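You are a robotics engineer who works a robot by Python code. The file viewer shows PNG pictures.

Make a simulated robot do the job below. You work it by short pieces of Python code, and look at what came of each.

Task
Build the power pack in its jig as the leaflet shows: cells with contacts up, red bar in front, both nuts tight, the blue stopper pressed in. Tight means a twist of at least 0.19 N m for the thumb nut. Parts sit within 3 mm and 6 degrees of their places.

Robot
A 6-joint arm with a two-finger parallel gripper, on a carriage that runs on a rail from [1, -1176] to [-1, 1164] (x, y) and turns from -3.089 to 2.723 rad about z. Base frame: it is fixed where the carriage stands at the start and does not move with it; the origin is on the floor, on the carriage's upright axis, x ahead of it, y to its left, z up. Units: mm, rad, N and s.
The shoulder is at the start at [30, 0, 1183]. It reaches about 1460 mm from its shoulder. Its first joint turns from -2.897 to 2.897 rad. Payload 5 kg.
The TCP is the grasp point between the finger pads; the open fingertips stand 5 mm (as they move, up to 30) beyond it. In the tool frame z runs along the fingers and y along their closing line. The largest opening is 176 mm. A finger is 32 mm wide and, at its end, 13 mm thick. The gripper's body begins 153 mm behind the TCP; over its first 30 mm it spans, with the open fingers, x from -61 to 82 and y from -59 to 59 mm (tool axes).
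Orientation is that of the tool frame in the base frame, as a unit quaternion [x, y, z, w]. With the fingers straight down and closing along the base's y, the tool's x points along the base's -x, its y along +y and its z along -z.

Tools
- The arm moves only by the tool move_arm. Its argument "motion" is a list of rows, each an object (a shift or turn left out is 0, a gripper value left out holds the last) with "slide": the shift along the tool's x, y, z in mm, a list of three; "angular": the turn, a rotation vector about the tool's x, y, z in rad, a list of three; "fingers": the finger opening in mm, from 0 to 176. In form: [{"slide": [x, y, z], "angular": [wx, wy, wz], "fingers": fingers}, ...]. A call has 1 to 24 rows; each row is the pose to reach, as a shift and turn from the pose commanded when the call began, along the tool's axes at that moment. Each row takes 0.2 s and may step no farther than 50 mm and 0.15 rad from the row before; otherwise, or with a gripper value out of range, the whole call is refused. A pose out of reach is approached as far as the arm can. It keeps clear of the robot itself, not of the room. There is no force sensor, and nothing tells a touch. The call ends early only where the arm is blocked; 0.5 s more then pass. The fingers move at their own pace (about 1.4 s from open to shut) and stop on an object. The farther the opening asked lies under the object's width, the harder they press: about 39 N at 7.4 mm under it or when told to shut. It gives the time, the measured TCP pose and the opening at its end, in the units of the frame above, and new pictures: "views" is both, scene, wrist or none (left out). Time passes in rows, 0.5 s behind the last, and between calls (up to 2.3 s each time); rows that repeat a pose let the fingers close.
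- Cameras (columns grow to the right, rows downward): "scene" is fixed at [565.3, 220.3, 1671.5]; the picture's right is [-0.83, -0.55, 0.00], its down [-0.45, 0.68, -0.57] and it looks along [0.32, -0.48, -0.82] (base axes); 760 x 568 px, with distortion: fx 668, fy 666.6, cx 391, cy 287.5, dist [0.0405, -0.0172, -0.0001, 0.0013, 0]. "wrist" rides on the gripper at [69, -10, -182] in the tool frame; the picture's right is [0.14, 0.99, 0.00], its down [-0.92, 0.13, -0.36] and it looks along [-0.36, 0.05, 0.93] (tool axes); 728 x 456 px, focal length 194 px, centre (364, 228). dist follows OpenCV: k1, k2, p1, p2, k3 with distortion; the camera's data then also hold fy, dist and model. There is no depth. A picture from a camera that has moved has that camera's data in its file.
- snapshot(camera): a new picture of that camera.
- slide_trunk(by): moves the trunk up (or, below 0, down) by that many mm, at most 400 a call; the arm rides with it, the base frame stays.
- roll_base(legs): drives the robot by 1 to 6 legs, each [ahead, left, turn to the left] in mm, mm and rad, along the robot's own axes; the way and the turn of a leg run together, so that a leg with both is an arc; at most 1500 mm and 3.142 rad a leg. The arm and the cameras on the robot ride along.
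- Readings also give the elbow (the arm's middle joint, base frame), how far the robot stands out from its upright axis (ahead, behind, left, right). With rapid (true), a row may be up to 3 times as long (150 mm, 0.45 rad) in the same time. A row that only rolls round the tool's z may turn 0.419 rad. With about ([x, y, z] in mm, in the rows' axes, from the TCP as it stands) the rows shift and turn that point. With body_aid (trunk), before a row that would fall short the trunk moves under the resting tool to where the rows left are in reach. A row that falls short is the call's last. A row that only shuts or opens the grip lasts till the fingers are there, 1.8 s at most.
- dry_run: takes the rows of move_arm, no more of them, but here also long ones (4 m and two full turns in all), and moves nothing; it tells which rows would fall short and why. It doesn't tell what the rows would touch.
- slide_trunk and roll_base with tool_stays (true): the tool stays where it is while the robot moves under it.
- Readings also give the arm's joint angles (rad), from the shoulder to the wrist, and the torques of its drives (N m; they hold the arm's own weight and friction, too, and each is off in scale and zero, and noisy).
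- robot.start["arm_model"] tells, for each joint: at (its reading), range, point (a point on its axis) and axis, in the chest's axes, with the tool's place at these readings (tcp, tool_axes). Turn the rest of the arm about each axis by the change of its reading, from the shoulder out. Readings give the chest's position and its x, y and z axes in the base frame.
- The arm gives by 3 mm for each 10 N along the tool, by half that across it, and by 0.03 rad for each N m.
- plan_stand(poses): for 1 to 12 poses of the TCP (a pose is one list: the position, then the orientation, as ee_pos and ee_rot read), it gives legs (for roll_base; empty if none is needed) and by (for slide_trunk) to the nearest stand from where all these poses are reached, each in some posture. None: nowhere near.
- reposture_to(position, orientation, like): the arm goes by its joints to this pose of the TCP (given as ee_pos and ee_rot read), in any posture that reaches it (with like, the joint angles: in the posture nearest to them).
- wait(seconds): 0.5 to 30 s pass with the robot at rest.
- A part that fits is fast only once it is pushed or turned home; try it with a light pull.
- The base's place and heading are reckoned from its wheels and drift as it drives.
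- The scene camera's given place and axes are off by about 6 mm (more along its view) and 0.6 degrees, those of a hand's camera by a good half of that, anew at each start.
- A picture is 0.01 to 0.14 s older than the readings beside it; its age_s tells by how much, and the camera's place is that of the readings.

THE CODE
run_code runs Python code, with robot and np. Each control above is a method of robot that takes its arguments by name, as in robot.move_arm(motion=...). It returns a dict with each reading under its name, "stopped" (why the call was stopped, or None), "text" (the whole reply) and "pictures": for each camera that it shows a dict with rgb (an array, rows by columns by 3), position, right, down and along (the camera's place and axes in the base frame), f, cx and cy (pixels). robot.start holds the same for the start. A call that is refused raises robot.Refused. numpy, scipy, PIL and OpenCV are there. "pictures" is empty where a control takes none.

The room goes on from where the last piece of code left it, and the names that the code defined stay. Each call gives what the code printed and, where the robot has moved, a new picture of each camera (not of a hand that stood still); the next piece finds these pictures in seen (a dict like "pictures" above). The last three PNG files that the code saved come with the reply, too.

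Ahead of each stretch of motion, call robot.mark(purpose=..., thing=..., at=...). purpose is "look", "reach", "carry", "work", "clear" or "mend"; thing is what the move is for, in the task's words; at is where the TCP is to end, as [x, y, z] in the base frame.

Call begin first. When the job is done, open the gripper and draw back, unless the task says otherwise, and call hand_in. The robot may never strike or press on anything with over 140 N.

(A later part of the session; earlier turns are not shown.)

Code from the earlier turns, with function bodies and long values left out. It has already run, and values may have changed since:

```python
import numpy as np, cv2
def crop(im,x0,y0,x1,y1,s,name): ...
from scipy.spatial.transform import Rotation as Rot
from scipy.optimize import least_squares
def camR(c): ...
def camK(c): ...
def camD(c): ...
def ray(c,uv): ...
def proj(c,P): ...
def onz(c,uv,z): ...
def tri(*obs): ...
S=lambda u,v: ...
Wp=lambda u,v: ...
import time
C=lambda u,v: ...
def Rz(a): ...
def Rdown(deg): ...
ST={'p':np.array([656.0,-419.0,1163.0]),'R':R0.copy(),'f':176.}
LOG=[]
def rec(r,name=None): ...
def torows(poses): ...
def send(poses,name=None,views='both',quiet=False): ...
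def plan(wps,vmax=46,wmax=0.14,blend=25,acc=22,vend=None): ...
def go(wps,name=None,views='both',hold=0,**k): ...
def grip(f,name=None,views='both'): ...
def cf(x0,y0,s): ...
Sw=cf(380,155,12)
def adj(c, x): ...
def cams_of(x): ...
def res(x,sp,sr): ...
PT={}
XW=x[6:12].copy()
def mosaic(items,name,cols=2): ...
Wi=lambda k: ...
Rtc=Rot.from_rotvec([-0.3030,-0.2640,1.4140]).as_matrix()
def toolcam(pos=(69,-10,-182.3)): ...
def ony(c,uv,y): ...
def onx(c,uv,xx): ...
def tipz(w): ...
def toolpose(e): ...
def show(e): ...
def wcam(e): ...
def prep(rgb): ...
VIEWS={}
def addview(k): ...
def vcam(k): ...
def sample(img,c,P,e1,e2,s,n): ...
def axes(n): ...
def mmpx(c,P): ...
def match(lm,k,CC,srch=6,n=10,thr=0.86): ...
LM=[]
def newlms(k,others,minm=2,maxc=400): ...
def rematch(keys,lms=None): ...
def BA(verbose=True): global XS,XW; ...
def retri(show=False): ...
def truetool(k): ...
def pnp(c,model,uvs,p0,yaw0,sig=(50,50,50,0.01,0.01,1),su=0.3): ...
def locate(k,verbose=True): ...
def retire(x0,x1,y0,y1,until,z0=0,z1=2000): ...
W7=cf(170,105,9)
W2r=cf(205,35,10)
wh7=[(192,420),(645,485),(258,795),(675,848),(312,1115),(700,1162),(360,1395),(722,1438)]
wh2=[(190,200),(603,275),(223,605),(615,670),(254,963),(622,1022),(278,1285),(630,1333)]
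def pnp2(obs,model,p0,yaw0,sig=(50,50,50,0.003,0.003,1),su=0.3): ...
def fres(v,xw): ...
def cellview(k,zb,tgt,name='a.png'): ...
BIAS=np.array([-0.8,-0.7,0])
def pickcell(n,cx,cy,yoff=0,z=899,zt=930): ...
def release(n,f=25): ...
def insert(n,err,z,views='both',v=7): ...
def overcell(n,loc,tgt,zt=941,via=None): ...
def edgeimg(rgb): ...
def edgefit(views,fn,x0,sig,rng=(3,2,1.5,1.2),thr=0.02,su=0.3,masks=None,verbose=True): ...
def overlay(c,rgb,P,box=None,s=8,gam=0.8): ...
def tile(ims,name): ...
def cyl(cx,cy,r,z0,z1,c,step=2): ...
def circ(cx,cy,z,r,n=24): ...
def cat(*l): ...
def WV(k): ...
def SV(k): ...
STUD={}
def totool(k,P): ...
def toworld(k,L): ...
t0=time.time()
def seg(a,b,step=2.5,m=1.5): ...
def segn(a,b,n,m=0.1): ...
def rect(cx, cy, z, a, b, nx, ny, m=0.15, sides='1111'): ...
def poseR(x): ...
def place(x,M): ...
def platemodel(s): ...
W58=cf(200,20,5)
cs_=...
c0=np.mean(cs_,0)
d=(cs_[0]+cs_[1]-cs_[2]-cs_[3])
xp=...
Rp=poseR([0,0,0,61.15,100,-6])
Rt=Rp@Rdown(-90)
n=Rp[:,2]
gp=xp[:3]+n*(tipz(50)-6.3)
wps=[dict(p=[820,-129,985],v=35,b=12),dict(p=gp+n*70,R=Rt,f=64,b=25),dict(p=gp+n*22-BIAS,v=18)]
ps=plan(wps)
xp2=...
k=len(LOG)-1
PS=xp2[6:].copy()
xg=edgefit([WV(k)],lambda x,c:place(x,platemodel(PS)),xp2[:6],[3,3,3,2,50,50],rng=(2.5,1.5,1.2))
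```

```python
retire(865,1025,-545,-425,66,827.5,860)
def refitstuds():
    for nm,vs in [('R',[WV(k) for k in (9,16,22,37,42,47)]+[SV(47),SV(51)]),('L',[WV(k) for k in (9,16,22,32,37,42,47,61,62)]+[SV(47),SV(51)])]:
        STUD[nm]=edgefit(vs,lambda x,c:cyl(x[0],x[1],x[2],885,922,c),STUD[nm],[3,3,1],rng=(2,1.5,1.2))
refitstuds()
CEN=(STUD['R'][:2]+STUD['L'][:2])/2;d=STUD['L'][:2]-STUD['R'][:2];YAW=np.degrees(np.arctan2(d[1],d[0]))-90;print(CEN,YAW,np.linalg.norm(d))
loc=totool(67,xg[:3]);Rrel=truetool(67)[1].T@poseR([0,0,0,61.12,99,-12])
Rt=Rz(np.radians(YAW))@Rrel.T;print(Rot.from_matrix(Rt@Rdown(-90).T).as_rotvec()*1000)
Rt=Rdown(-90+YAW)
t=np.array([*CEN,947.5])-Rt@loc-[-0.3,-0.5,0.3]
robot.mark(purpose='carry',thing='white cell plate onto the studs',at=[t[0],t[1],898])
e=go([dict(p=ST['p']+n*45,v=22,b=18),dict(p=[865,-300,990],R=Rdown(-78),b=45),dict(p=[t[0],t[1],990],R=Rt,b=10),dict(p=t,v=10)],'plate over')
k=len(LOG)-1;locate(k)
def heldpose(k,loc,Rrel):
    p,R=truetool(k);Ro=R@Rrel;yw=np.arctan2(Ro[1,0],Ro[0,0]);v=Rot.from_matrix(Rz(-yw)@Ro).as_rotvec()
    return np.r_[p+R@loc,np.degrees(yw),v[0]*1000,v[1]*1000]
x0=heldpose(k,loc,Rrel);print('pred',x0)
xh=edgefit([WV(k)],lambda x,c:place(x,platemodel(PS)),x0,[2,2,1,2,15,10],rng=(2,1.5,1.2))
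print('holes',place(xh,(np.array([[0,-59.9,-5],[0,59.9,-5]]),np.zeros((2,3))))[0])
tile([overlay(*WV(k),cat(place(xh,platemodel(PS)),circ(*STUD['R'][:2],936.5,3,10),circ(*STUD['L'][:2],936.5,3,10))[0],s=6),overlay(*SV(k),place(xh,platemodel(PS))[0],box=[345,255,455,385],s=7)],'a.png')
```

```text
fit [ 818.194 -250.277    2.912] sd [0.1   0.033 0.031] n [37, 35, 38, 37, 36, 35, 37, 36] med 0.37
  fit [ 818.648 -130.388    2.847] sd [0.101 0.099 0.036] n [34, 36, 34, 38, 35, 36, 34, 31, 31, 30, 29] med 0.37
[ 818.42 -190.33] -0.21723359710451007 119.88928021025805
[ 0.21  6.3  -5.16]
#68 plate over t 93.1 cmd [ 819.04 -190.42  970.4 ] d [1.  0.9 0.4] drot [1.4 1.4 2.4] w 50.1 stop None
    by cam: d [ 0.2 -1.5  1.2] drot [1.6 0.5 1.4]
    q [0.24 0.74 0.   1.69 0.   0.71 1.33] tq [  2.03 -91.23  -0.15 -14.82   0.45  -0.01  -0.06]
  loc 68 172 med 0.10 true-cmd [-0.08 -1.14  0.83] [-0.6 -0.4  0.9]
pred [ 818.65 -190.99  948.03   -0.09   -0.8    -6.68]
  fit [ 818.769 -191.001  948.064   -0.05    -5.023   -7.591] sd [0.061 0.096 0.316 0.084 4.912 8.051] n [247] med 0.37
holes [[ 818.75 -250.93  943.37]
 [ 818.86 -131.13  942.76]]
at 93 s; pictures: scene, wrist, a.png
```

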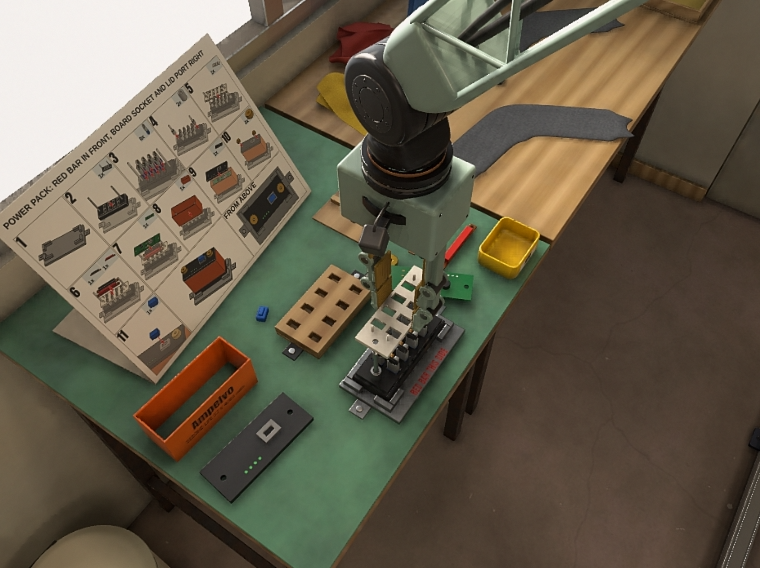

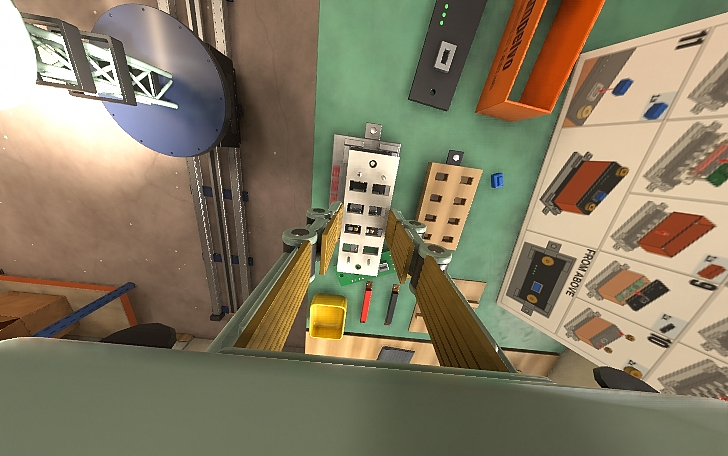

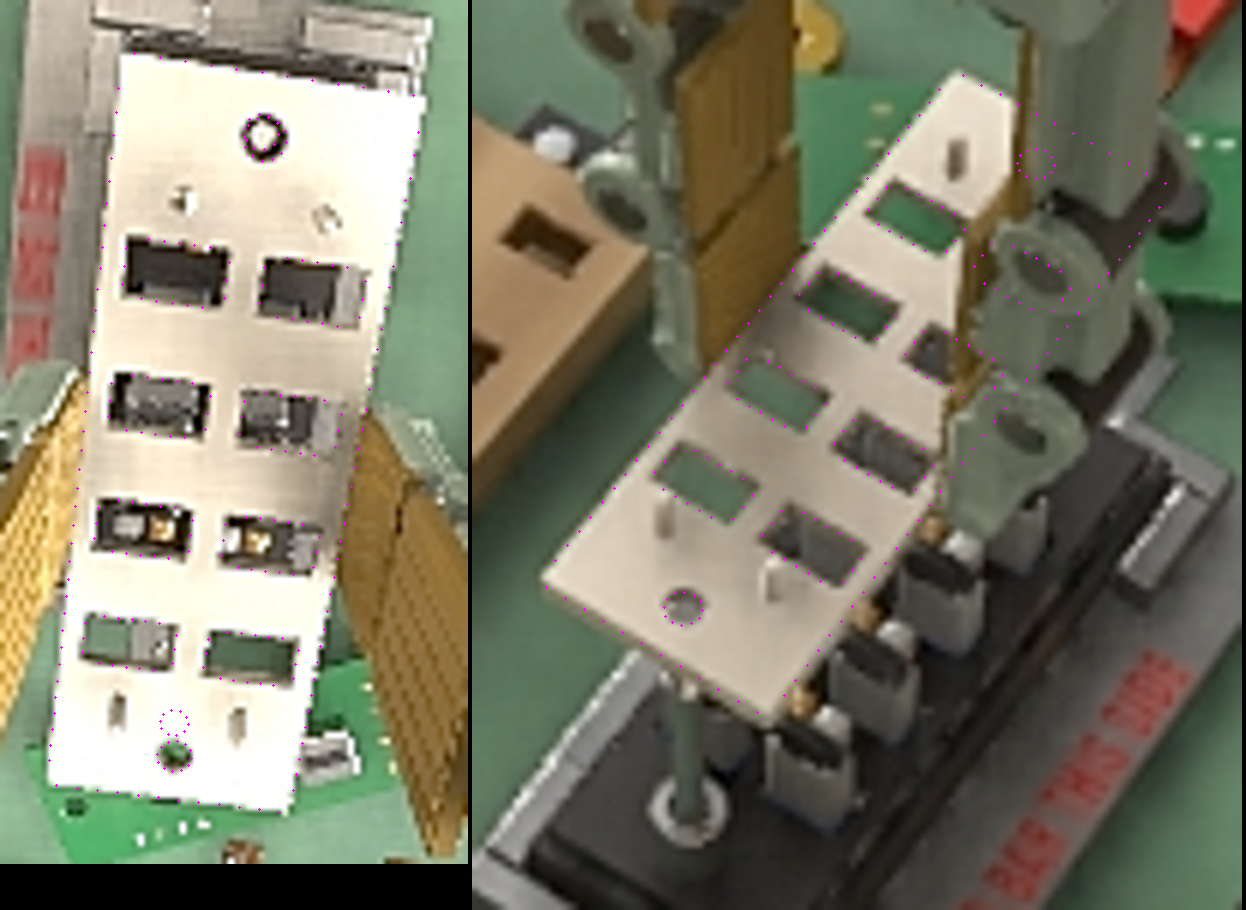

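```python
t=ST['p']+[-0.2,0.5,0];Rt=Rdown(-90+YAW-0.08)
e=go([dict(p=t-[0,0,2],R=Rt,v=8,b=0.3),dict(p=t-[0,0,11],v=4)],'plate entry')
k=len(LOG)-1;locate(k);x0=heldpose(k,loc,Rrel)
xh=edgefit([WV(k)],lambda x,c:place(x,platemodel(PS)),x0,[2,2,1,2,30,10],rng=(2,1.5,1.2));print(x0)
ok=truetool(k)[0][2]-ST['p'][2]<1.8 and abs(xh[4]-x0[4])<16
if ok:
    e=go(dict(p=[t[0],t[1],914.5],v=12),'plate above cells');k=len(LOG)-1;locate(k);x0=heldpose(k,loc,Rrel)
    xh=edgefit([WV(k)],lambda x,c:place(x,platemodel(PS)),x0,[2,2,1,2,30,10],rng=(2,1.5,1.2));print(x0)
tile([overlay(*WV(k),place(xh,platemodel(PS))[0][:1],box=[330,145,405,280],s=8),overlay(*SV(k),place(xh,platemodel(PS))[0][:1],box=[345,285,455,400],s=8)],'a.png')
```

```text
#69 plate entry t 93.9 cmd [ 818.84 -189.92  959.4 ] d [0.4 1.8 0.2] drot [1.4 1.4 5.2] w 50.1 stop None
    by cam: d [-0.3 -0.8  1.6] drot [-1.1 -0.9  4.2]
    q [0.24 0.75 0.   1.7  0.   0.69 1.33] tq [  3.42 -92.65   0.89 -16.09   0.42   0.17  -0.03]
  loc 69 164 med 0.11 true-cmd [ 0.26 -0.59  1.26] [-1.  -1.3  3.1]
  fit [ 818.942 -189.904  937.532   -0.011   -7.673   -7.636] sd [0.061 0.094 0.321 0.083 5.11  8.116] n [247] med 0.38
[ 818.81 -189.94  937.46   -0.04   -1.15   -7.58]
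#70 plate above cells t 95.2 cmd [ 818.84 -189.92  914.5 ] d [ 1.4 -0.3  0.4] drot [1.4 1.4 5.2] w 50.1 stop None
    by cam: d [ 0.8 -1.3  1.9] drot [-0.9 -1.3  4.8]
    q [0.24 0.8  0.   1.71 0.   0.63 1.33] tq [  1.97 -94.74   0.35 -14.58   0.43  -0.05   0.01]
  loc 70 151 med 0.12 true-cmd [ 0.53 -0.75  0.92] [-1.1 -0.8  3.2]
  fit [ 819.126 -190.121  892.12     0.013   -8.386   -7.642] sd [0.06  0.096 0.324 0.084 5.177 8.116] n [245] med 0.36
[ 819.06 -190.11  892.22   -0.04   -1.28   -7.1 ]
at 95 s; pictures: scene, wrist, a.png
```

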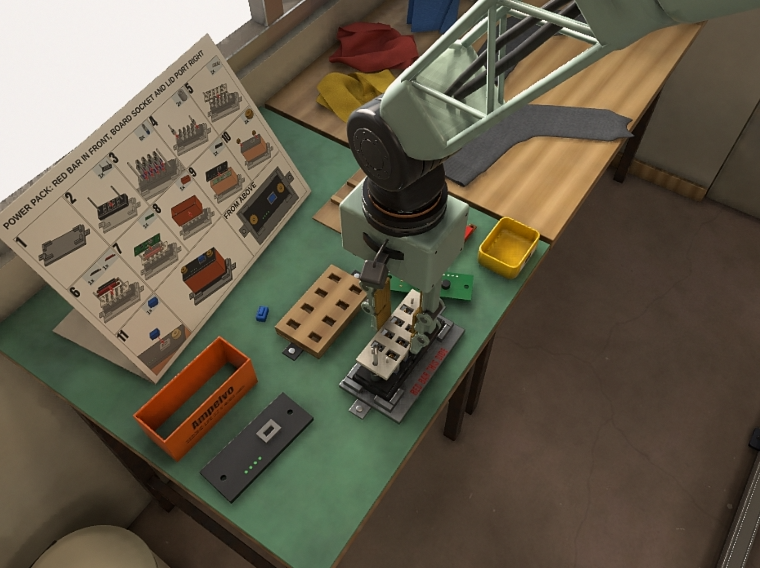

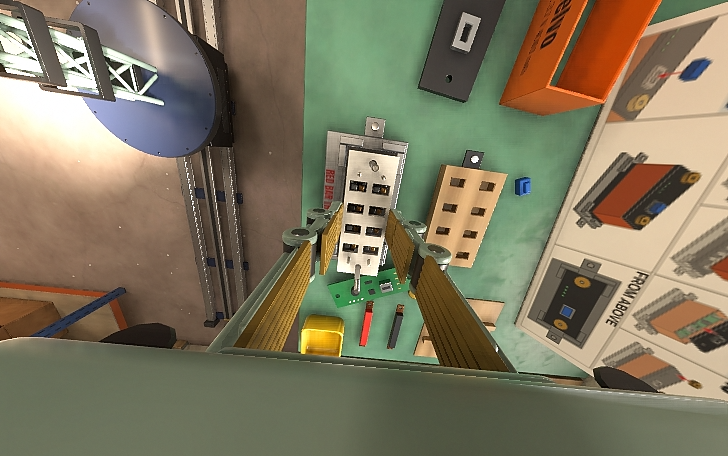

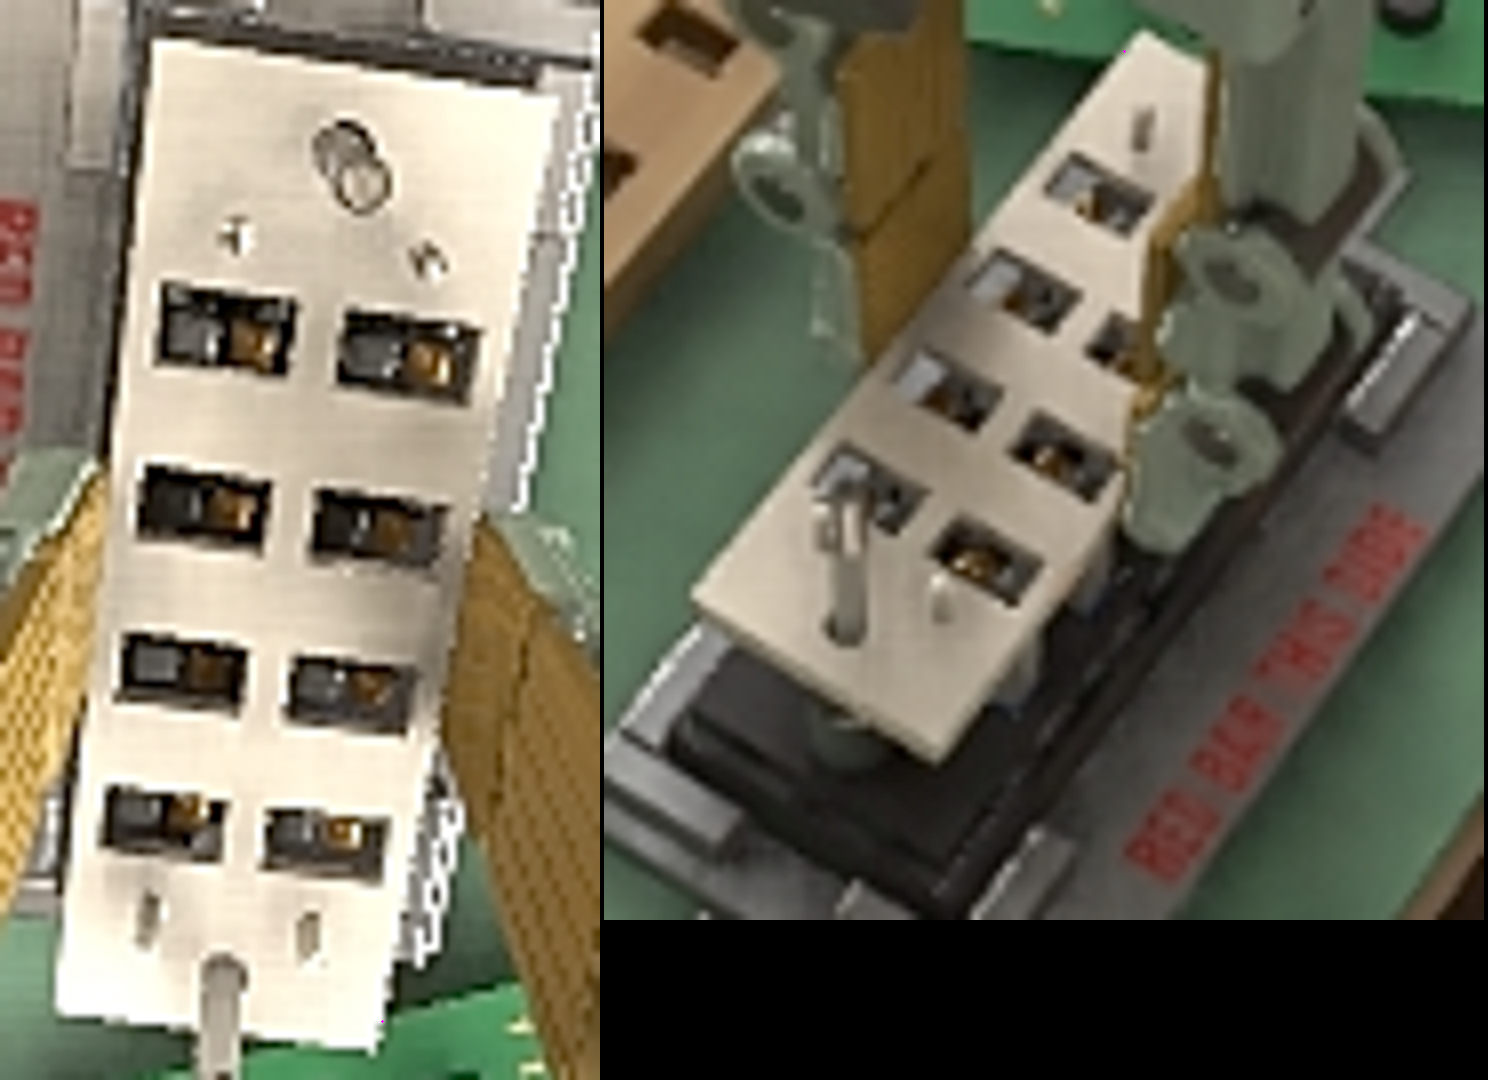

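```python
e=go(dict(p=[818.5,-189.95,906],v=3.5),'plate over cells');k=len(LOG)-1;locate(k);x0=heldpose(k,loc,Rrel)
xh=edgefit([WV(k)],lambda x,c:place(x,platemodel(PS)),x0,[2,2,1,2,30,10],rng=(2,1.5,1.2));print(x0)
ok=truetool(k)[0][2]-ST['p'][2]<1.8 and abs(xh[4]-x0[4])<18
if ok:
    e=go(dict(p=[818.5,-189.95,896],v=5),'plate home');k=len(LOG)-1;locate(k);x0=heldpose(k,loc,Rrel)
    xh=edgefit([WV(k)],lambda x,c:place(x,platemodel(PS)),x0,[2,2,1,2,30,10],rng=(2,1.5,1.2));print(x0)
tile([overlay(*WV(k),place(xh,platemodel(PS))[0][:1],box=[330,145,405,280],s=6),overlay(*SV(k),place(xh,platemodel(PS))[0][:1],box=[345,290,455,405],s=7)],'a.png')
```

```text
#71 plate over cells t 96.1 cmd [ 818.5  -189.95  906.  ] d [-0.3  0.4  0.1] drot [1.4 1.4 5.2] w 50.1 stop None
    by cam: d [ 1.2 -0.2  0. ] drot [0.8 0.8 4.5]
    q [0.24 0.81 0.   1.71 0.   0.62 1.33] tq [  4.7  -96.05   1.08 -14.6    0.47   0.08   0.1 ]
  loc 71 144 med 0.12 true-cmd [ 0.97 -0.75 -0.02] [-1.   0.1  3.1]
  fit [ 819.174 -190.188  883.076   -0.016   -2.371   -6.976] sd [0.059 0.097 0.322 0.084 5.188 8.167] n [246] med 0.36
[ 819.15 -190.14  882.78   -0.04   -1.23   -6.22]
#72 plate home t 96.6 cmd [ 818.5  -189.95  896.  ] d [0.9 0.6 3.6] drot [1.4 1.4 5.2] w 50.1 stop None
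    by cam: d [ 1.3 -0.8  6.3] drot [-0.7 -0.3  5. ]
    q [0.24 0.82 0.   1.71 0.   0.61 1.33] tq [  2.32 -81.38   1.03 -12.45   0.35  -0.47   0.01]
  loc 72 139 med 0.14 true-cmd [ 0.52 -0.69  4.7 ] [-1.   0.5  3.4]
  fit [ 818.726 -190.064  877.524   -0.018   -3.603   -7.686] sd [0.062 0.1   0.336 0.085 5.406 8.462] n [229] med 0.37
[ 818.69 -190.08  877.5    -0.02   -1.23   -5.85]
at 97 s; pictures: scene, wrist, a.png
```

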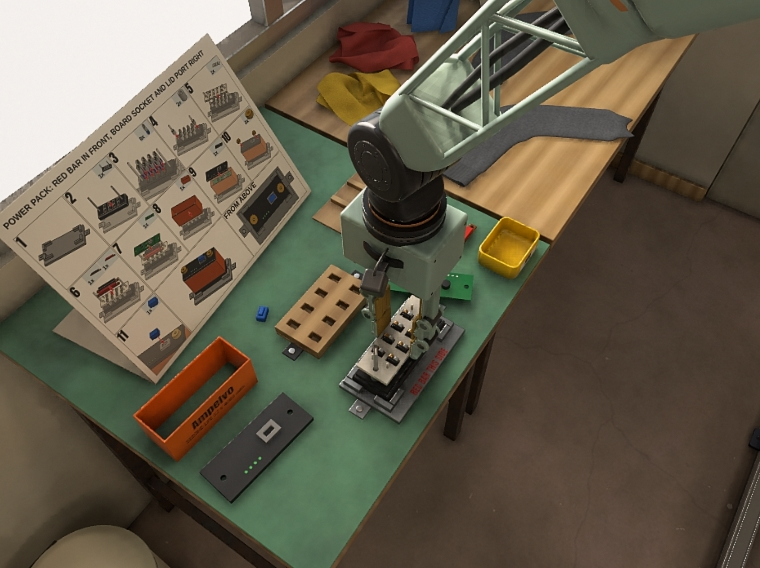

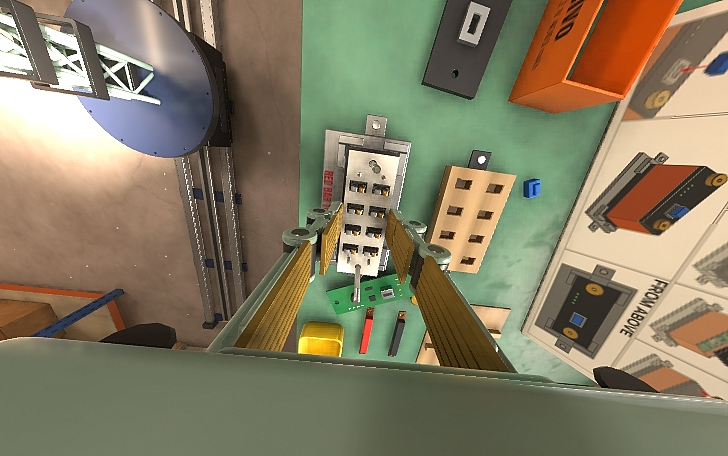

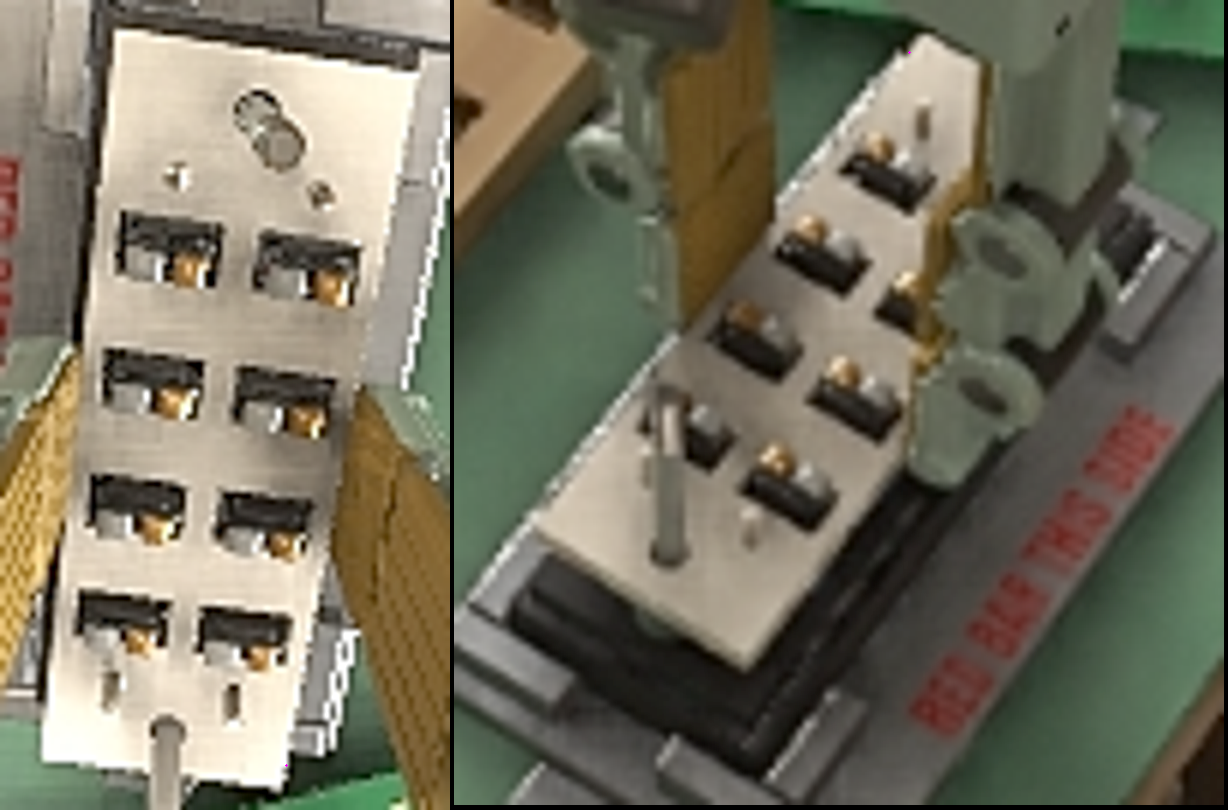

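```python
def basemodel(s): return cat(*[rect(sx*12,y,0,s[0],s[1],5,3,0.2) for sx in (1,-1) for y in (-36,-12,12,36)])
xb=edgefit([WV(7),WV(9),SV(9)],lambda x,c:place(x,basemodel(x[6:])),[818.4,-190.3,853.6,-0.2,0,0,9.7,5.9],[3,3,3,1,5,5,1,1],rng=(1.5,1.2))
xs=edgefit([WV(61),WV(62),WV(63),SV(65)],lambda x,c:circ(x[0],x[1],x[2],x[3]),[818.2,-250.3,869.6,7.3],[2,2,3,.3],rng=(1.5,1.2))
CC=retri();print([ (n,PT[n].round(1)) for n in ['tablec','caseb1','caseb2','spacerA','spacerB','nut','jigFR','jigFL','red1','black1','pcbh1','pcbh2','lidh1','lidh2','stopper']])
print('cell tops',[tri((CC[7],W7(*wh7[i])),(CC[2],W2r(*wh2[i])))[0][2].round(1) for i in range(8)])
k=72
tile([overlay(*SV(65),circ(*STUD['L'][:2],xs[2],7.3)[0],box=[358,350,398,390],s=14),overlay(*SV(72),cat(circ(*STUD['L'][:2],xs[2],7.3),place(xh,rect(0,0,0,25,70,12,30,0.02)),place(xh,rect(0,0,-6,25,70,6,15,0.02)))[0],box=[352,350,398,390],s=14),
   overlay(*SV(47),cat(place(xp2,rect(0,0,0,25,70,12,30,0.02)),place(xp2,rect(0,0,-6,25,70,6,15,0.02)))[0],box=[430,195,470,235],s=14)],'a.png')
```

```text
fit [ 819.193 -190.115  853.957    0.016    0.648   -2.493    9.154    5.97 ] sd [0.076 0.051 0.121 0.13  3.356 4.383 0.075 0.051] n [120, 126, 126] med 0.39
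  fit [ 817.726 -250.979  871.813    7.35 ] sd [0.133 0.201 0.664 0.082] n [23, 23, 7, 20] med 0.29
[('tablec', array([729.1, 121.9, 821.4])), ('caseb1', array([964. , -44. , 822.6])), ('caseb2', array([974.7, 104.4, 822.3])), ('spacerA', array([ 749.3, -289.2,  838.3])), ('spacerB', array([ 940.5, -403.8,  839.1])), ('nut', array([ 924.1, -323.4,  834.5])), ('jigFR', array([ 761.6, -280. ,  828.9])), ('jigFL', array([ 760.6, -102.4,  829.6])), ('red1', array([ 854.3, -368.1,  822.8])), ('black1', array([ 909. , -367.8,  824.1])), ('pcbh1', array([ 796.3, -343.5,  838.8])), ('pcbh2', array([ 904.9, -292.4,  839.5])), ('lidh1', array([893.8, -30.8, 830. ])), ('lidh2', array([907.5,  88.6, 830.3])), ('stopper', array([1031.6, -134.9,  833.5]))]
cell tops [np.float64(876.3), np.float64(875.7), np.float64(877.3), np.float64(877.1), np.float64(877.8), np.float64(877.6), np.float64(877.7), np.float64(879.0)]
at 97 s; pictures: a.png
```

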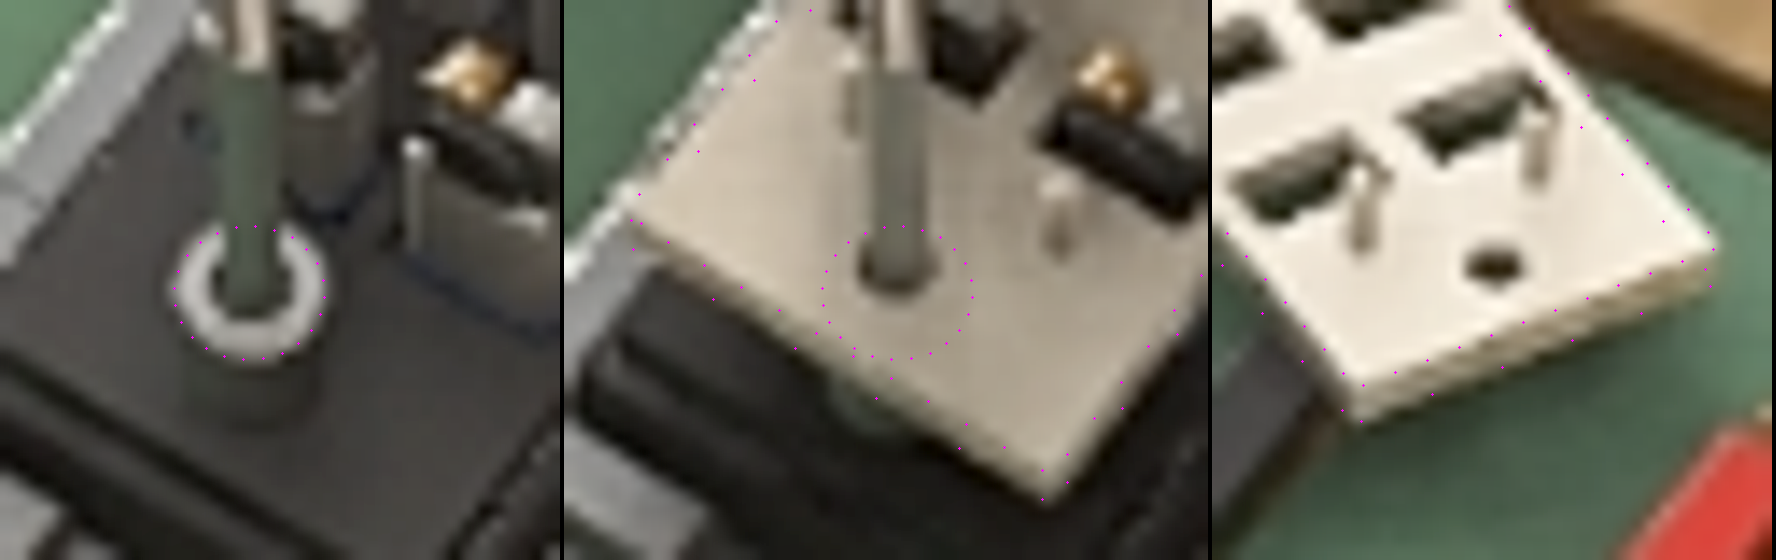

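```python
retire(775,865,-270,-110,66,845,960)
tile([overlay(*WV(67),np.array([[0,0,0.]]),box=[338,78,468,178],s=8),overlay(*SV(72),np.array([[0,0,0.]]),box=[402,212,482,276],s=10)],'a.png')
def barmodel(s,c=None,x=None):
    # s: halfwidth, halflen body, top z, tab halfwidth, halflen, tab z, hole y, hole r
    l=[rect(0,0,s[2],s[0],s[1],4,22,0.06)]
    for sg in (1,-1):
        l+=[segn([-s[3],sg*s[4],s[5]],[s[3],sg*s[4],s[5]],4,0.15),segn([s[3],sg*(s[1]+5),s[5]],[s[3],sg*s[4],s[5]],3,0.15),segn([-s[3],sg*(s[1]+5),s[5]],[-s[3],sg*s[4],s[5]],3,0.15),circ(0,sg*s[6],s[5],s[7],10)]
    return cat(*l)
fb=lambda x,c:place(np.r_[x[:2],822,x[2],0,0],barmodel(x[3:]))
xr=edgefit([WV(k) for k in (51,53,54,58,60,65,67)]+[SV(72)],fb,[853.8,-416.2,-0.5,5.5,39,12,6,55,3,48,2.8],[3,3,2,1,3,3,1,3,2,2,1],rng=(2.5,1.5,1.2))
tile([overlay(*WV(k),fb(xr,None)[0],s=5) for k in (53,60)]+[overlay(*SV(72),fb(xr,None)[0],s=10)],'b.png')
```

```text
fit [ 853.588 -415.777    0.121    5.767   39.87    12.026    5.933   54.159    3.124   48.958    2.777] sd [0.028 0.045 0.049 0.033 0.089 0.089 0.071 0.086 0.119 0.073 0.049] n [92, 88, 91, 91, 89, 92, 92, 32] med 0.36
at 97 s; pictures: a.png, b.png
```

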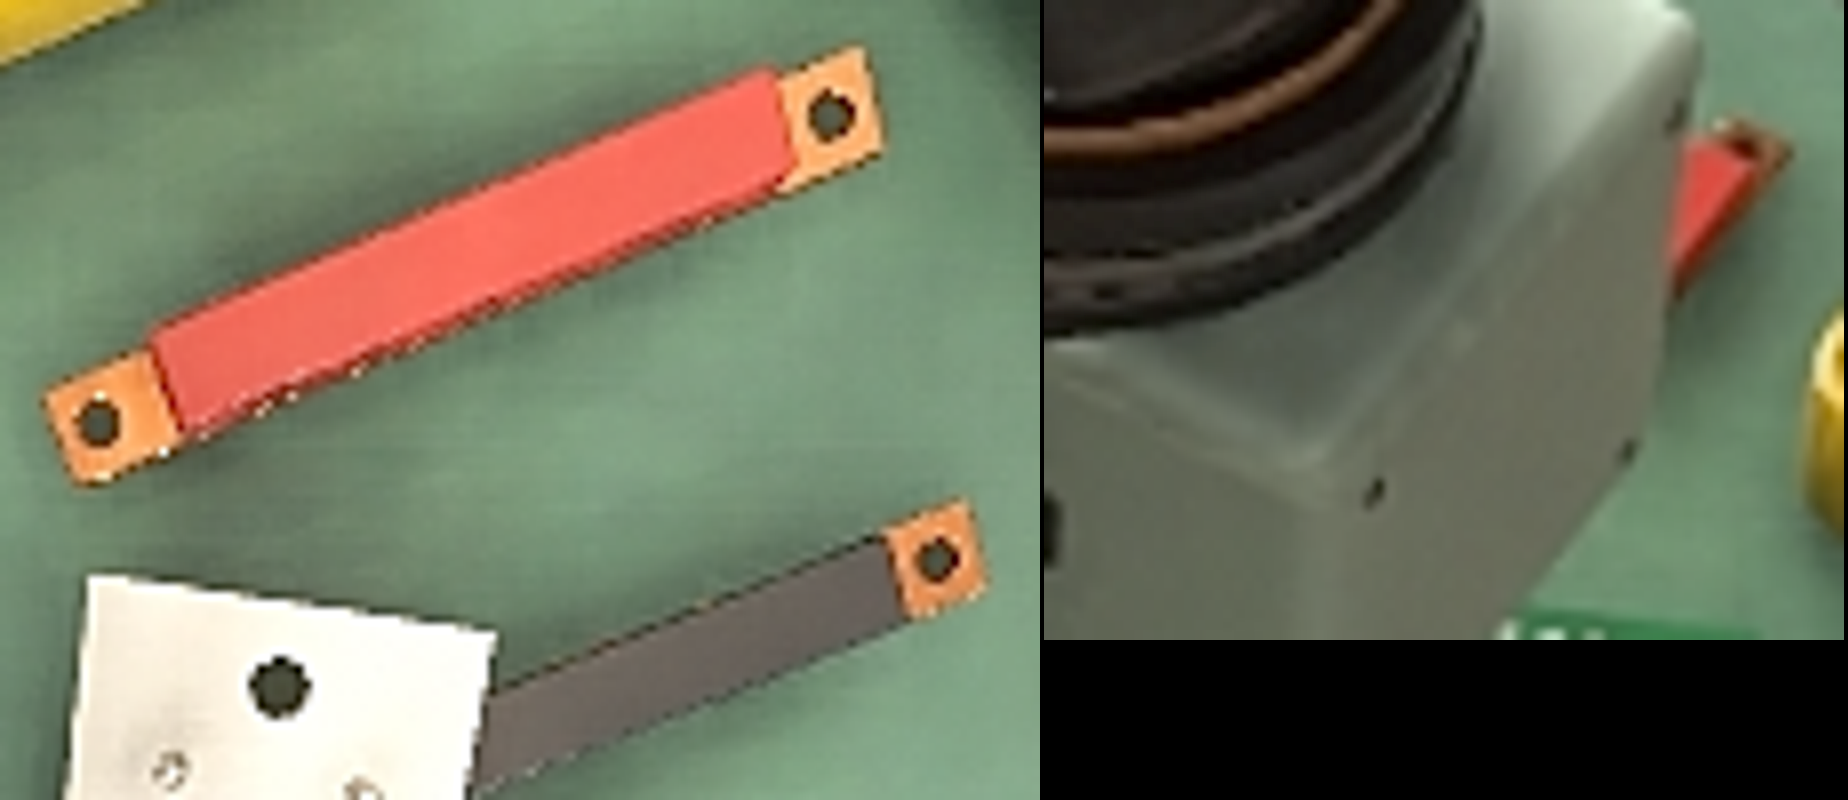

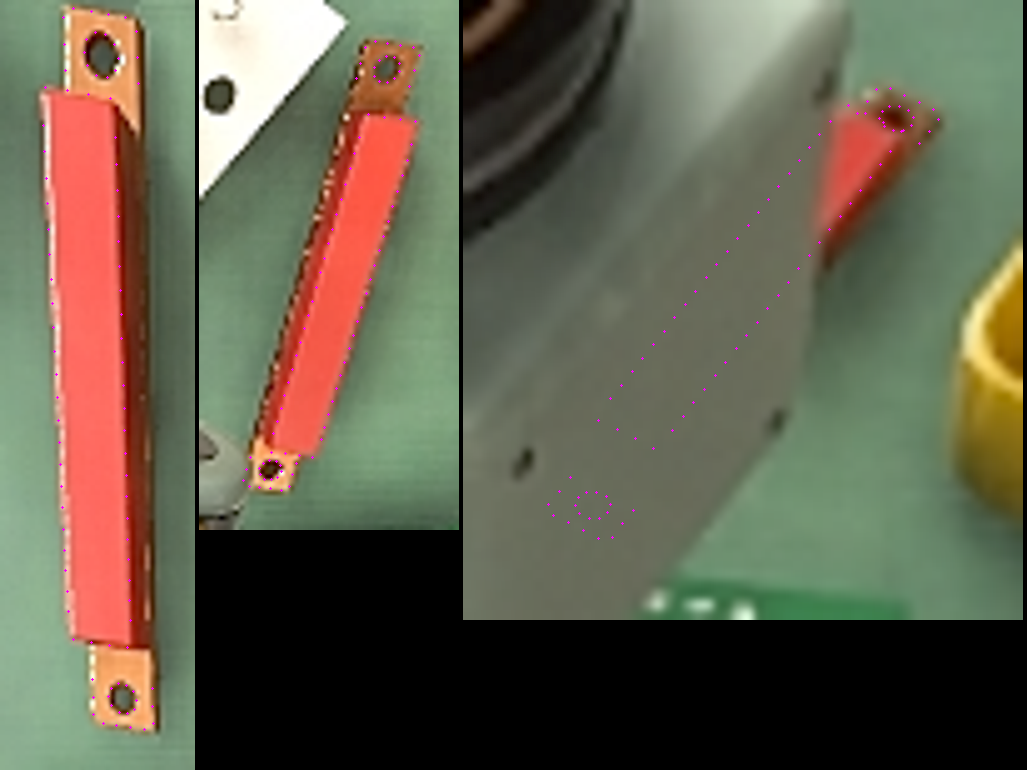

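```python
S72=cf(352-564/14,350,14)
print('pin',onx(vcam('S'),S72(1060,247),806.7),onx(vcam('S'),S72(1058,186),806.7))
BS=xr[3:].copy()
robot.mark(purpose='clear',thing='white cell plate',at=[818.5,-190,975])
p=np.array([818.5,-189.95,900.3])
send([(p,ST['R'],40),(p,ST['R'],60),(p,ST['R'],60),(p,ST['R'],60)],'plate release',views='none')
robot.mark(purpose='reach',thing='black bar',at=[908.6,-416,860])
e=go([dict(p=[818.5,-190,982],v=30,b=14),dict(p=[850,-290,975],f=45,b=30),dict(p=[908.6,-415.3,915],R=Rdown(-90),f=22,b=18),dict(p=[908.6,-415.3,880],v=18)],'black hover')
k=len(LOG)-1;locate(k)
xk=edgefit([WV(k),WV(68),WV(70),SV(68)][:3],lambda x,c:fb(np.r_[x,BS],c),[908.8,-416.5,0],[3,3,2],rng=(2.5,1.5,1.2))
xpl=edgefit([SV(k)],lambda x,c:place(x,platemodel(PS)),xh,[2,2,0.3,2,5,5],rng=(1.5,1.2))
tile([overlay(*WV(k),fb(np.r_[xk,BS],None)[0],s=6),overlay(*SV(k),place(xpl,platemodel(PS))[0][:1],box=[345,285,455,405],s=7)],'a.png')
```

```text
pin [ 806.7  -140.93  877.19] [ 806.7  -140.59  889.86]
#73 plate release t 97.7 cmd [ 818.5  -189.95  900.3 ] d [-0.3  0.6 -1.1] drot [ 1.4  1.4 -3.3] w 60.5 stop None
    q [0.24 0.82 0.   1.71 0.   0.61 1.34] tq [  3.57 -95.79   1.   -14.37   0.43  -0.17  -0.31]
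#74 black hover t 100.6 cmd [ 908.6 -415.3  880. ] d [ 2.6 -0.6 -1.3] drot [-0.   5.7 -0. ] w 22.3 stop None
    by cam: d [ 1.3 -2.   0.1] drot [-2.1  2.  -1.3]
    q [ 0.44  1.03  0.    1.22 -0.    0.89  1.13] tq [   2.16 -110.92    0.87  -17.74    0.44    0.1    -0.09]
  loc 74 88 med 0.22 true-cmd [ 1.55 -1.76  0.34] [-2.8  1.6 -0.8]
  fit [ 907.943 -415.38    -0.126] sd [0.083 0.142 0.156] n [89, 70, 75] med 0.51
  fit [ 818.552 -190.373  877.551   -0.198   -3.417   -8.77 ] sd [0.13  0.175 0.296 0.143 3.112 4.534] n [205] med 0.37
at 101 s; pictures: scene, wrist, a.png
```

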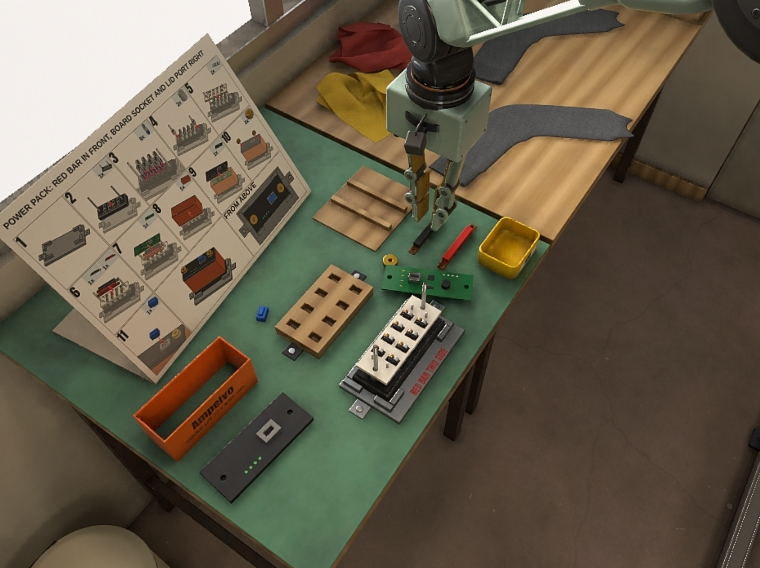

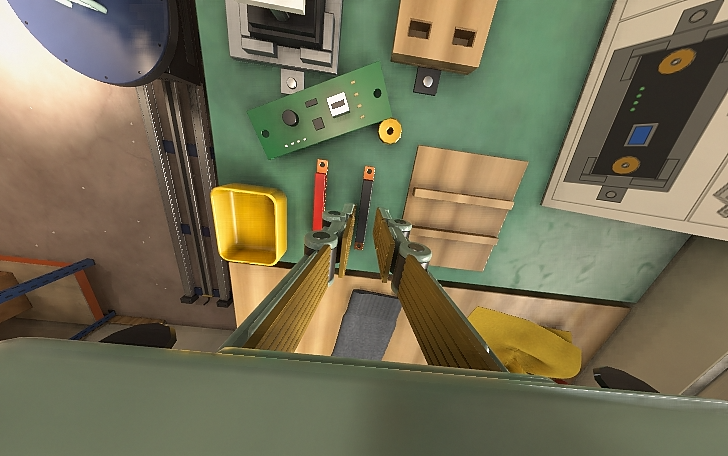

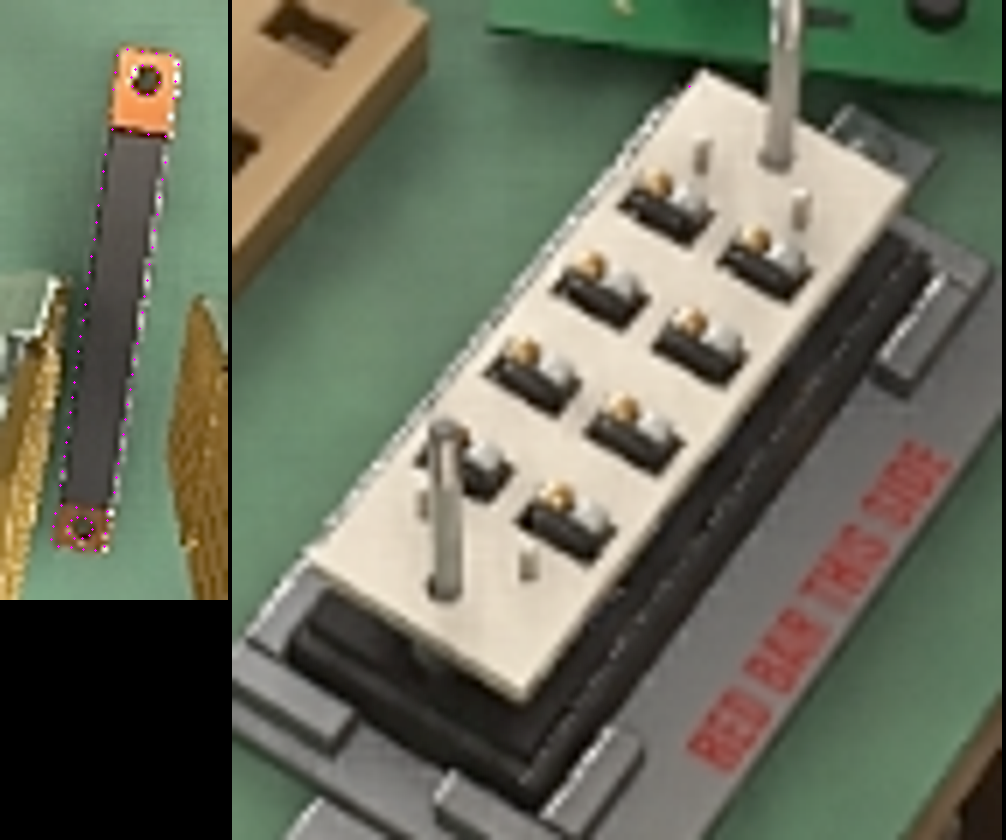

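```python
Ls=[e for e in LOG if 'wrist' in e['pics']]
A_=np.array([e['R'].T@(e['pics']['wrist']['position']-e['p']) for e in Ls]);print(A_.mean(0),A_.std(0),len(Ls))
B_=np.array([Rot.from_matrix(e['R'].T@camR(e['pics']['wrist'])@Rtc.T).as_rotvec() for e in Ls]);print(B_.mean(0)*1000,B_.std(0)*1000)
t0=time.time()
retire(845,862,-472,-360,1000);
for k in (74,68,67): print(newlms(k,[q for q in ['S',1,23,37,54,58,61,65,68,70,74] if q!=k],maxc=300))
rematch([65,66,67,68,69,70,71,72,74]);BA(2);print(time.time()-t0)
for k in [k for k in VIEWS if k!='S'][::3]+[74]:
    p,R=truetool(k);print(k,p-LOG[k]['cp'],(Rot.from_matrix(R@LOG[k]['cR'].T).as_rotvec()*1000).round(1))
o=least_squares(lambda v:np.r_[fres(v,XW),v[1]/0.2],[15,0,26,23,19,2,30]);print(o.x,o.cost);print((o.fun[:-1]*0.4).reshape(-1,2).mean(0))
```

```text
[  69.32   -9.95 -183.01] [1.1  0.85 0.85] 54
[-0.53 -1.7   0.85] [1.51 1.57 1.37]
34
35
48
it 9 lms 482 XS [ 1.26 -4.21 -5.86] [ 7.18  1.78 -5.27] XW [-1.42 -0.87  1.19] [2.68 3.13 2.12]
S 316 med err 0.14 [0. 0. 0.] [0. 0. 0.]
68 238 med err 0.08 [-0.42 -0.56  0.12] [-1.48  0.67  0.62]
69 220 med err 0.08 [0.6  0.16 0.21] [0.89 0.18 1.07]
70 204 med err 0.08 [ 0.04 -0.53  0.58] [ 0.64 -1.14  1.35]
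71 192 med err 0.09 [-0.25  0.47  0.08] [-1.1  -0.22  1.35]
72 186 med err 0.09 [-0.51 -0.48  1.36] [ 0.46 -1.34  1.1 ]
74 140 med err 0.13 [ 0.1   0.16 -0.22] [ 0.23  0.28 -0.33]
125.8215684890747
0 [ 1.24 -0.48  1.04] [ 0.  -1.3  0. ]
3 [-0.82  1.63  0.03] [-7.9  0.1 -3.9]
7 [-0.69 -0.39  1.4 ] [ 0.8 -2.9  3.3]
12 [-0.28  0.13 -0.47] [ 0.7  2.  -4. ]
16 [-0.63 -0.48  0.86] [ 3.8  1.4 -2.9]
22 [-0.75 -0.52  1.12] [ 2.5  2.8 -2.6]
27 [-1.05  0.11 -0.06] [ 1.8  0.6 -2.5]
32 [-1.11 -0.01  2.02] [ 2.5  2.2 -2.6]
37 [-0.86  0.01  0.02] [ 0.1  3.6 -2.9]
42 [ 0.22  0.41 -0.  ] [ 1.  -0.4 -2.7]
47 [-0.18 -1.18  1.43] [ 0.2  0.6 -2.9]
51 [-0.63 -0.38 -0.62] [ 9.1  1.1 -2.5]
55 [0.15 0.24 0.54] [ 6.5  0.  -1.8]
60 [-0.44  0.54  0.33] [ 2.2  3.1 -0.9]
63 [-1.35 -0.15  1.18] [-0.4 -0.9 -1.4]
67 [ 0.67 -0.74  0.44] [ 0.  -0.2 -1.7]
70 [ 0.54 -0.88  1.1 ] [-0.4 -0.7  3.1]
74 [ 1.51 -2.    0.38] [-1.8  1.9 -0.9]
74 [ 1.51 -2.    0.38] [-1.8  1.9 -0.9]
[15.9  -0.48 27.78 25.32 22.04  2.88 28.24] 22.21623097593534
[0.28 0.08]
at 101 s; pictures: none, as the robot has not moved
```

```python
for lm in LM:
    if lm.get('until')==1000: lm['until']=None
e=go(dict(p=[907.3,-414.3,860.0],R=Rdown(-90.1),v=10),'black down',views='none')
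e=grip(3,'black grip');k=len(LOG)-1;locate(k);retire(899,918,-472,-358,k-1,820,840)
def barmodel2(s):
    l=[rect(0,0,0,s[0],s[1],4,22,0.06)]
    for sg in (1,-1):
        z=s[5]-s[2];l+=[segn([-s[3],sg*s[4],z],[s[3],sg*s[4],z],4,0.15),segn([s[3],sg*(s[1]+5),z],[s[3],sg*s[4],z],3,0.15),segn([-s[3],sg*(s[1]+5),z],[-s[3],sg*s[4],z],3,0.15),circ(0,sg*s[6],z,s[7],12)]
    return cat(*l)
BARM=barmodel2(BS)
xg=edgefit([WV(k)],lambda x,c:place(x,BARM),[907.9,-415.4,834,-0.1,0,0],[3,3,0.3,2,2,2],rng=(2.5,1.5,1.2))
loc=totool(k,xg[:3]);Rrel=truetool(k)[1].T@poseR(xg);print(loc)
refitstuds();CEN=(STUD['R'][:2]+STUD['L'][:2])/2
xpl=edgefit([WV(72)],lambda x,c:place(x,platemodel(PS)),xh,[2,2,0.3,2,5,5],rng=(1.5,1.2))
xpl2=edgefit([SV(72),SV(74)],lambda x,c:place(x,platemodel(PS)),xh,[2,2,0.3,2,5,5],rng=(1.5,1.2))
Rt=Rdown(-90.1)
t=np.array([830.7,-190.2,890+4.5+12])-Rt@loc-[0.3,-0.7,0.6]
robot.mark(purpose='carry',thing='black bar onto the back pins',at=[t[0],t[1],922])
e=go([dict(p=[907.3,-414.3,905],v=25,b=20),dict(p=[880,-215,950],b=20),dict(p=[t[0],t[1],948],R=Rt,b=8),dict(p=t,v=10)],'black over')
k=len(LOG)-1;locate(k);x0=heldpose(k,loc,Rrel);print(x0)
xh=edgefit([WV(k)],lambda x,c:place(x,BARM),x0,[2,2,0.3,2,5,2],rng=(2,1.5,1.2))
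xpl3=edgefit([WV(k)],lambda x,c:place(x,platemodel(PS)),xpl,[2,2,0.3,2,5,5],rng=(1.5,1.2))
def pins(xp_,z=12.5): return cat(*[place(xp_,circ(sx*12,sy*49,z,1.8,8)) for sx in (1,-1) for sy in (1,-1)])
tile([overlay(*WV(k),cat(place(xh,BARM),pins(xpl3))[0],s=9),overlay(*SV(k),cat(place(xh,BARM),pins(xpl3))[0],s=9)],'a.png')
```

```text
#75 black down t 101.6 cmd [ 907.3 -414.3  860. ] d [ 0.3 -1.7 -0.4] drot [0.  5.7 1.7] w 22.3 stop None
    q [ 0.44  1.05  0.    1.23 -0.    0.86  1.13] tq [   2.82 -113.81    0.73  -18.7     0.52    0.06   -0.07]
#76 black grip t 102.1 cmd [ 907.3 -414.3  860. ] d [ 0.2 -1.7 -0.4] drot [-2.8  2.8  1.7] w 0.0 stop None
    by cam: d [ 0.7 -1.7 -0.4] drot [-2.7  1.8  0.9]
    q [ 0.44  1.05  0.    1.23 -0.    0.86  1.13] tq [   4.38 -112.54   -0.28  -17.43    0.52    0.03   -0.07]
  loc 76 109 med 0.17 true-cmd [ 0.97 -2.04  0.4 ] [-3.1  1.3  1. ]
  fit [ 908.434 -415.71   834.014    0.048   -0.152   -0.252] sd [0.125 0.172 0.285 0.171 1.981 1.995] n [71] med 0.68
[ 0.71  0.2  26.39]
  fit [ 818.2   -250.383    2.911] sd [0.099 0.033 0.031] n [38, 35, 38, 37, 37, 35, 37, 36] med 0.35
  fit [ 818.697 -130.453    2.848] sd [0.101 0.099 0.036] n [34, 36, 33, 36, 34, 34, 34, 31, 31, 30, 28] med 0.37
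  fit [ 818.728 -190.109  877.614   -0.047   -4.592   -7.862] sd [0.059 0.086 0.216 0.085 3.516 4.765] n [231] med 0.37
  fit [ 818.726 -190.482  877.555   -0.07    -2.956  -10.009] sd [0.116 0.165 0.295 0.115 2.775 4.296] n [162, 202] med 0.36
#77 black over t 104.7 cmd [ 830.2  -190.21  932.29] d [ 1.   1.3 -0.3] drot [-2.8  5.7  1.7] w 0.0 stop None
    by cam: d [1.1 0.1 2.2] drot [-3.   2.9  4.3]
    q [ 0.23  0.8   0.    1.68 -0.    0.67  1.34] tq [  4.73 -96.32   0.57 -16.51   0.45   0.08  -0.16]
  loc 77 207 med 0.08 true-cmd [ 0.4  -0.29  0.94] [-3.5  2.   0.9]
[ 830.74 -189.88  906.83    0.04   -0.56    0.42]
  fit [ 830.634 -189.515  906.877    1.028   -0.966    0.414] sd [0.125 0.206 0.288 0.212 4.724 1.996] n [67] med 0.65
  fit [ 818.885 -190.106  877.767   -0.256   -3.11    -7.994] sd [0.084 0.093 0.248 0.123 4.201 4.916] n [202] med 0.4
at 105 s; pictures: scene, wrist, a.png
```

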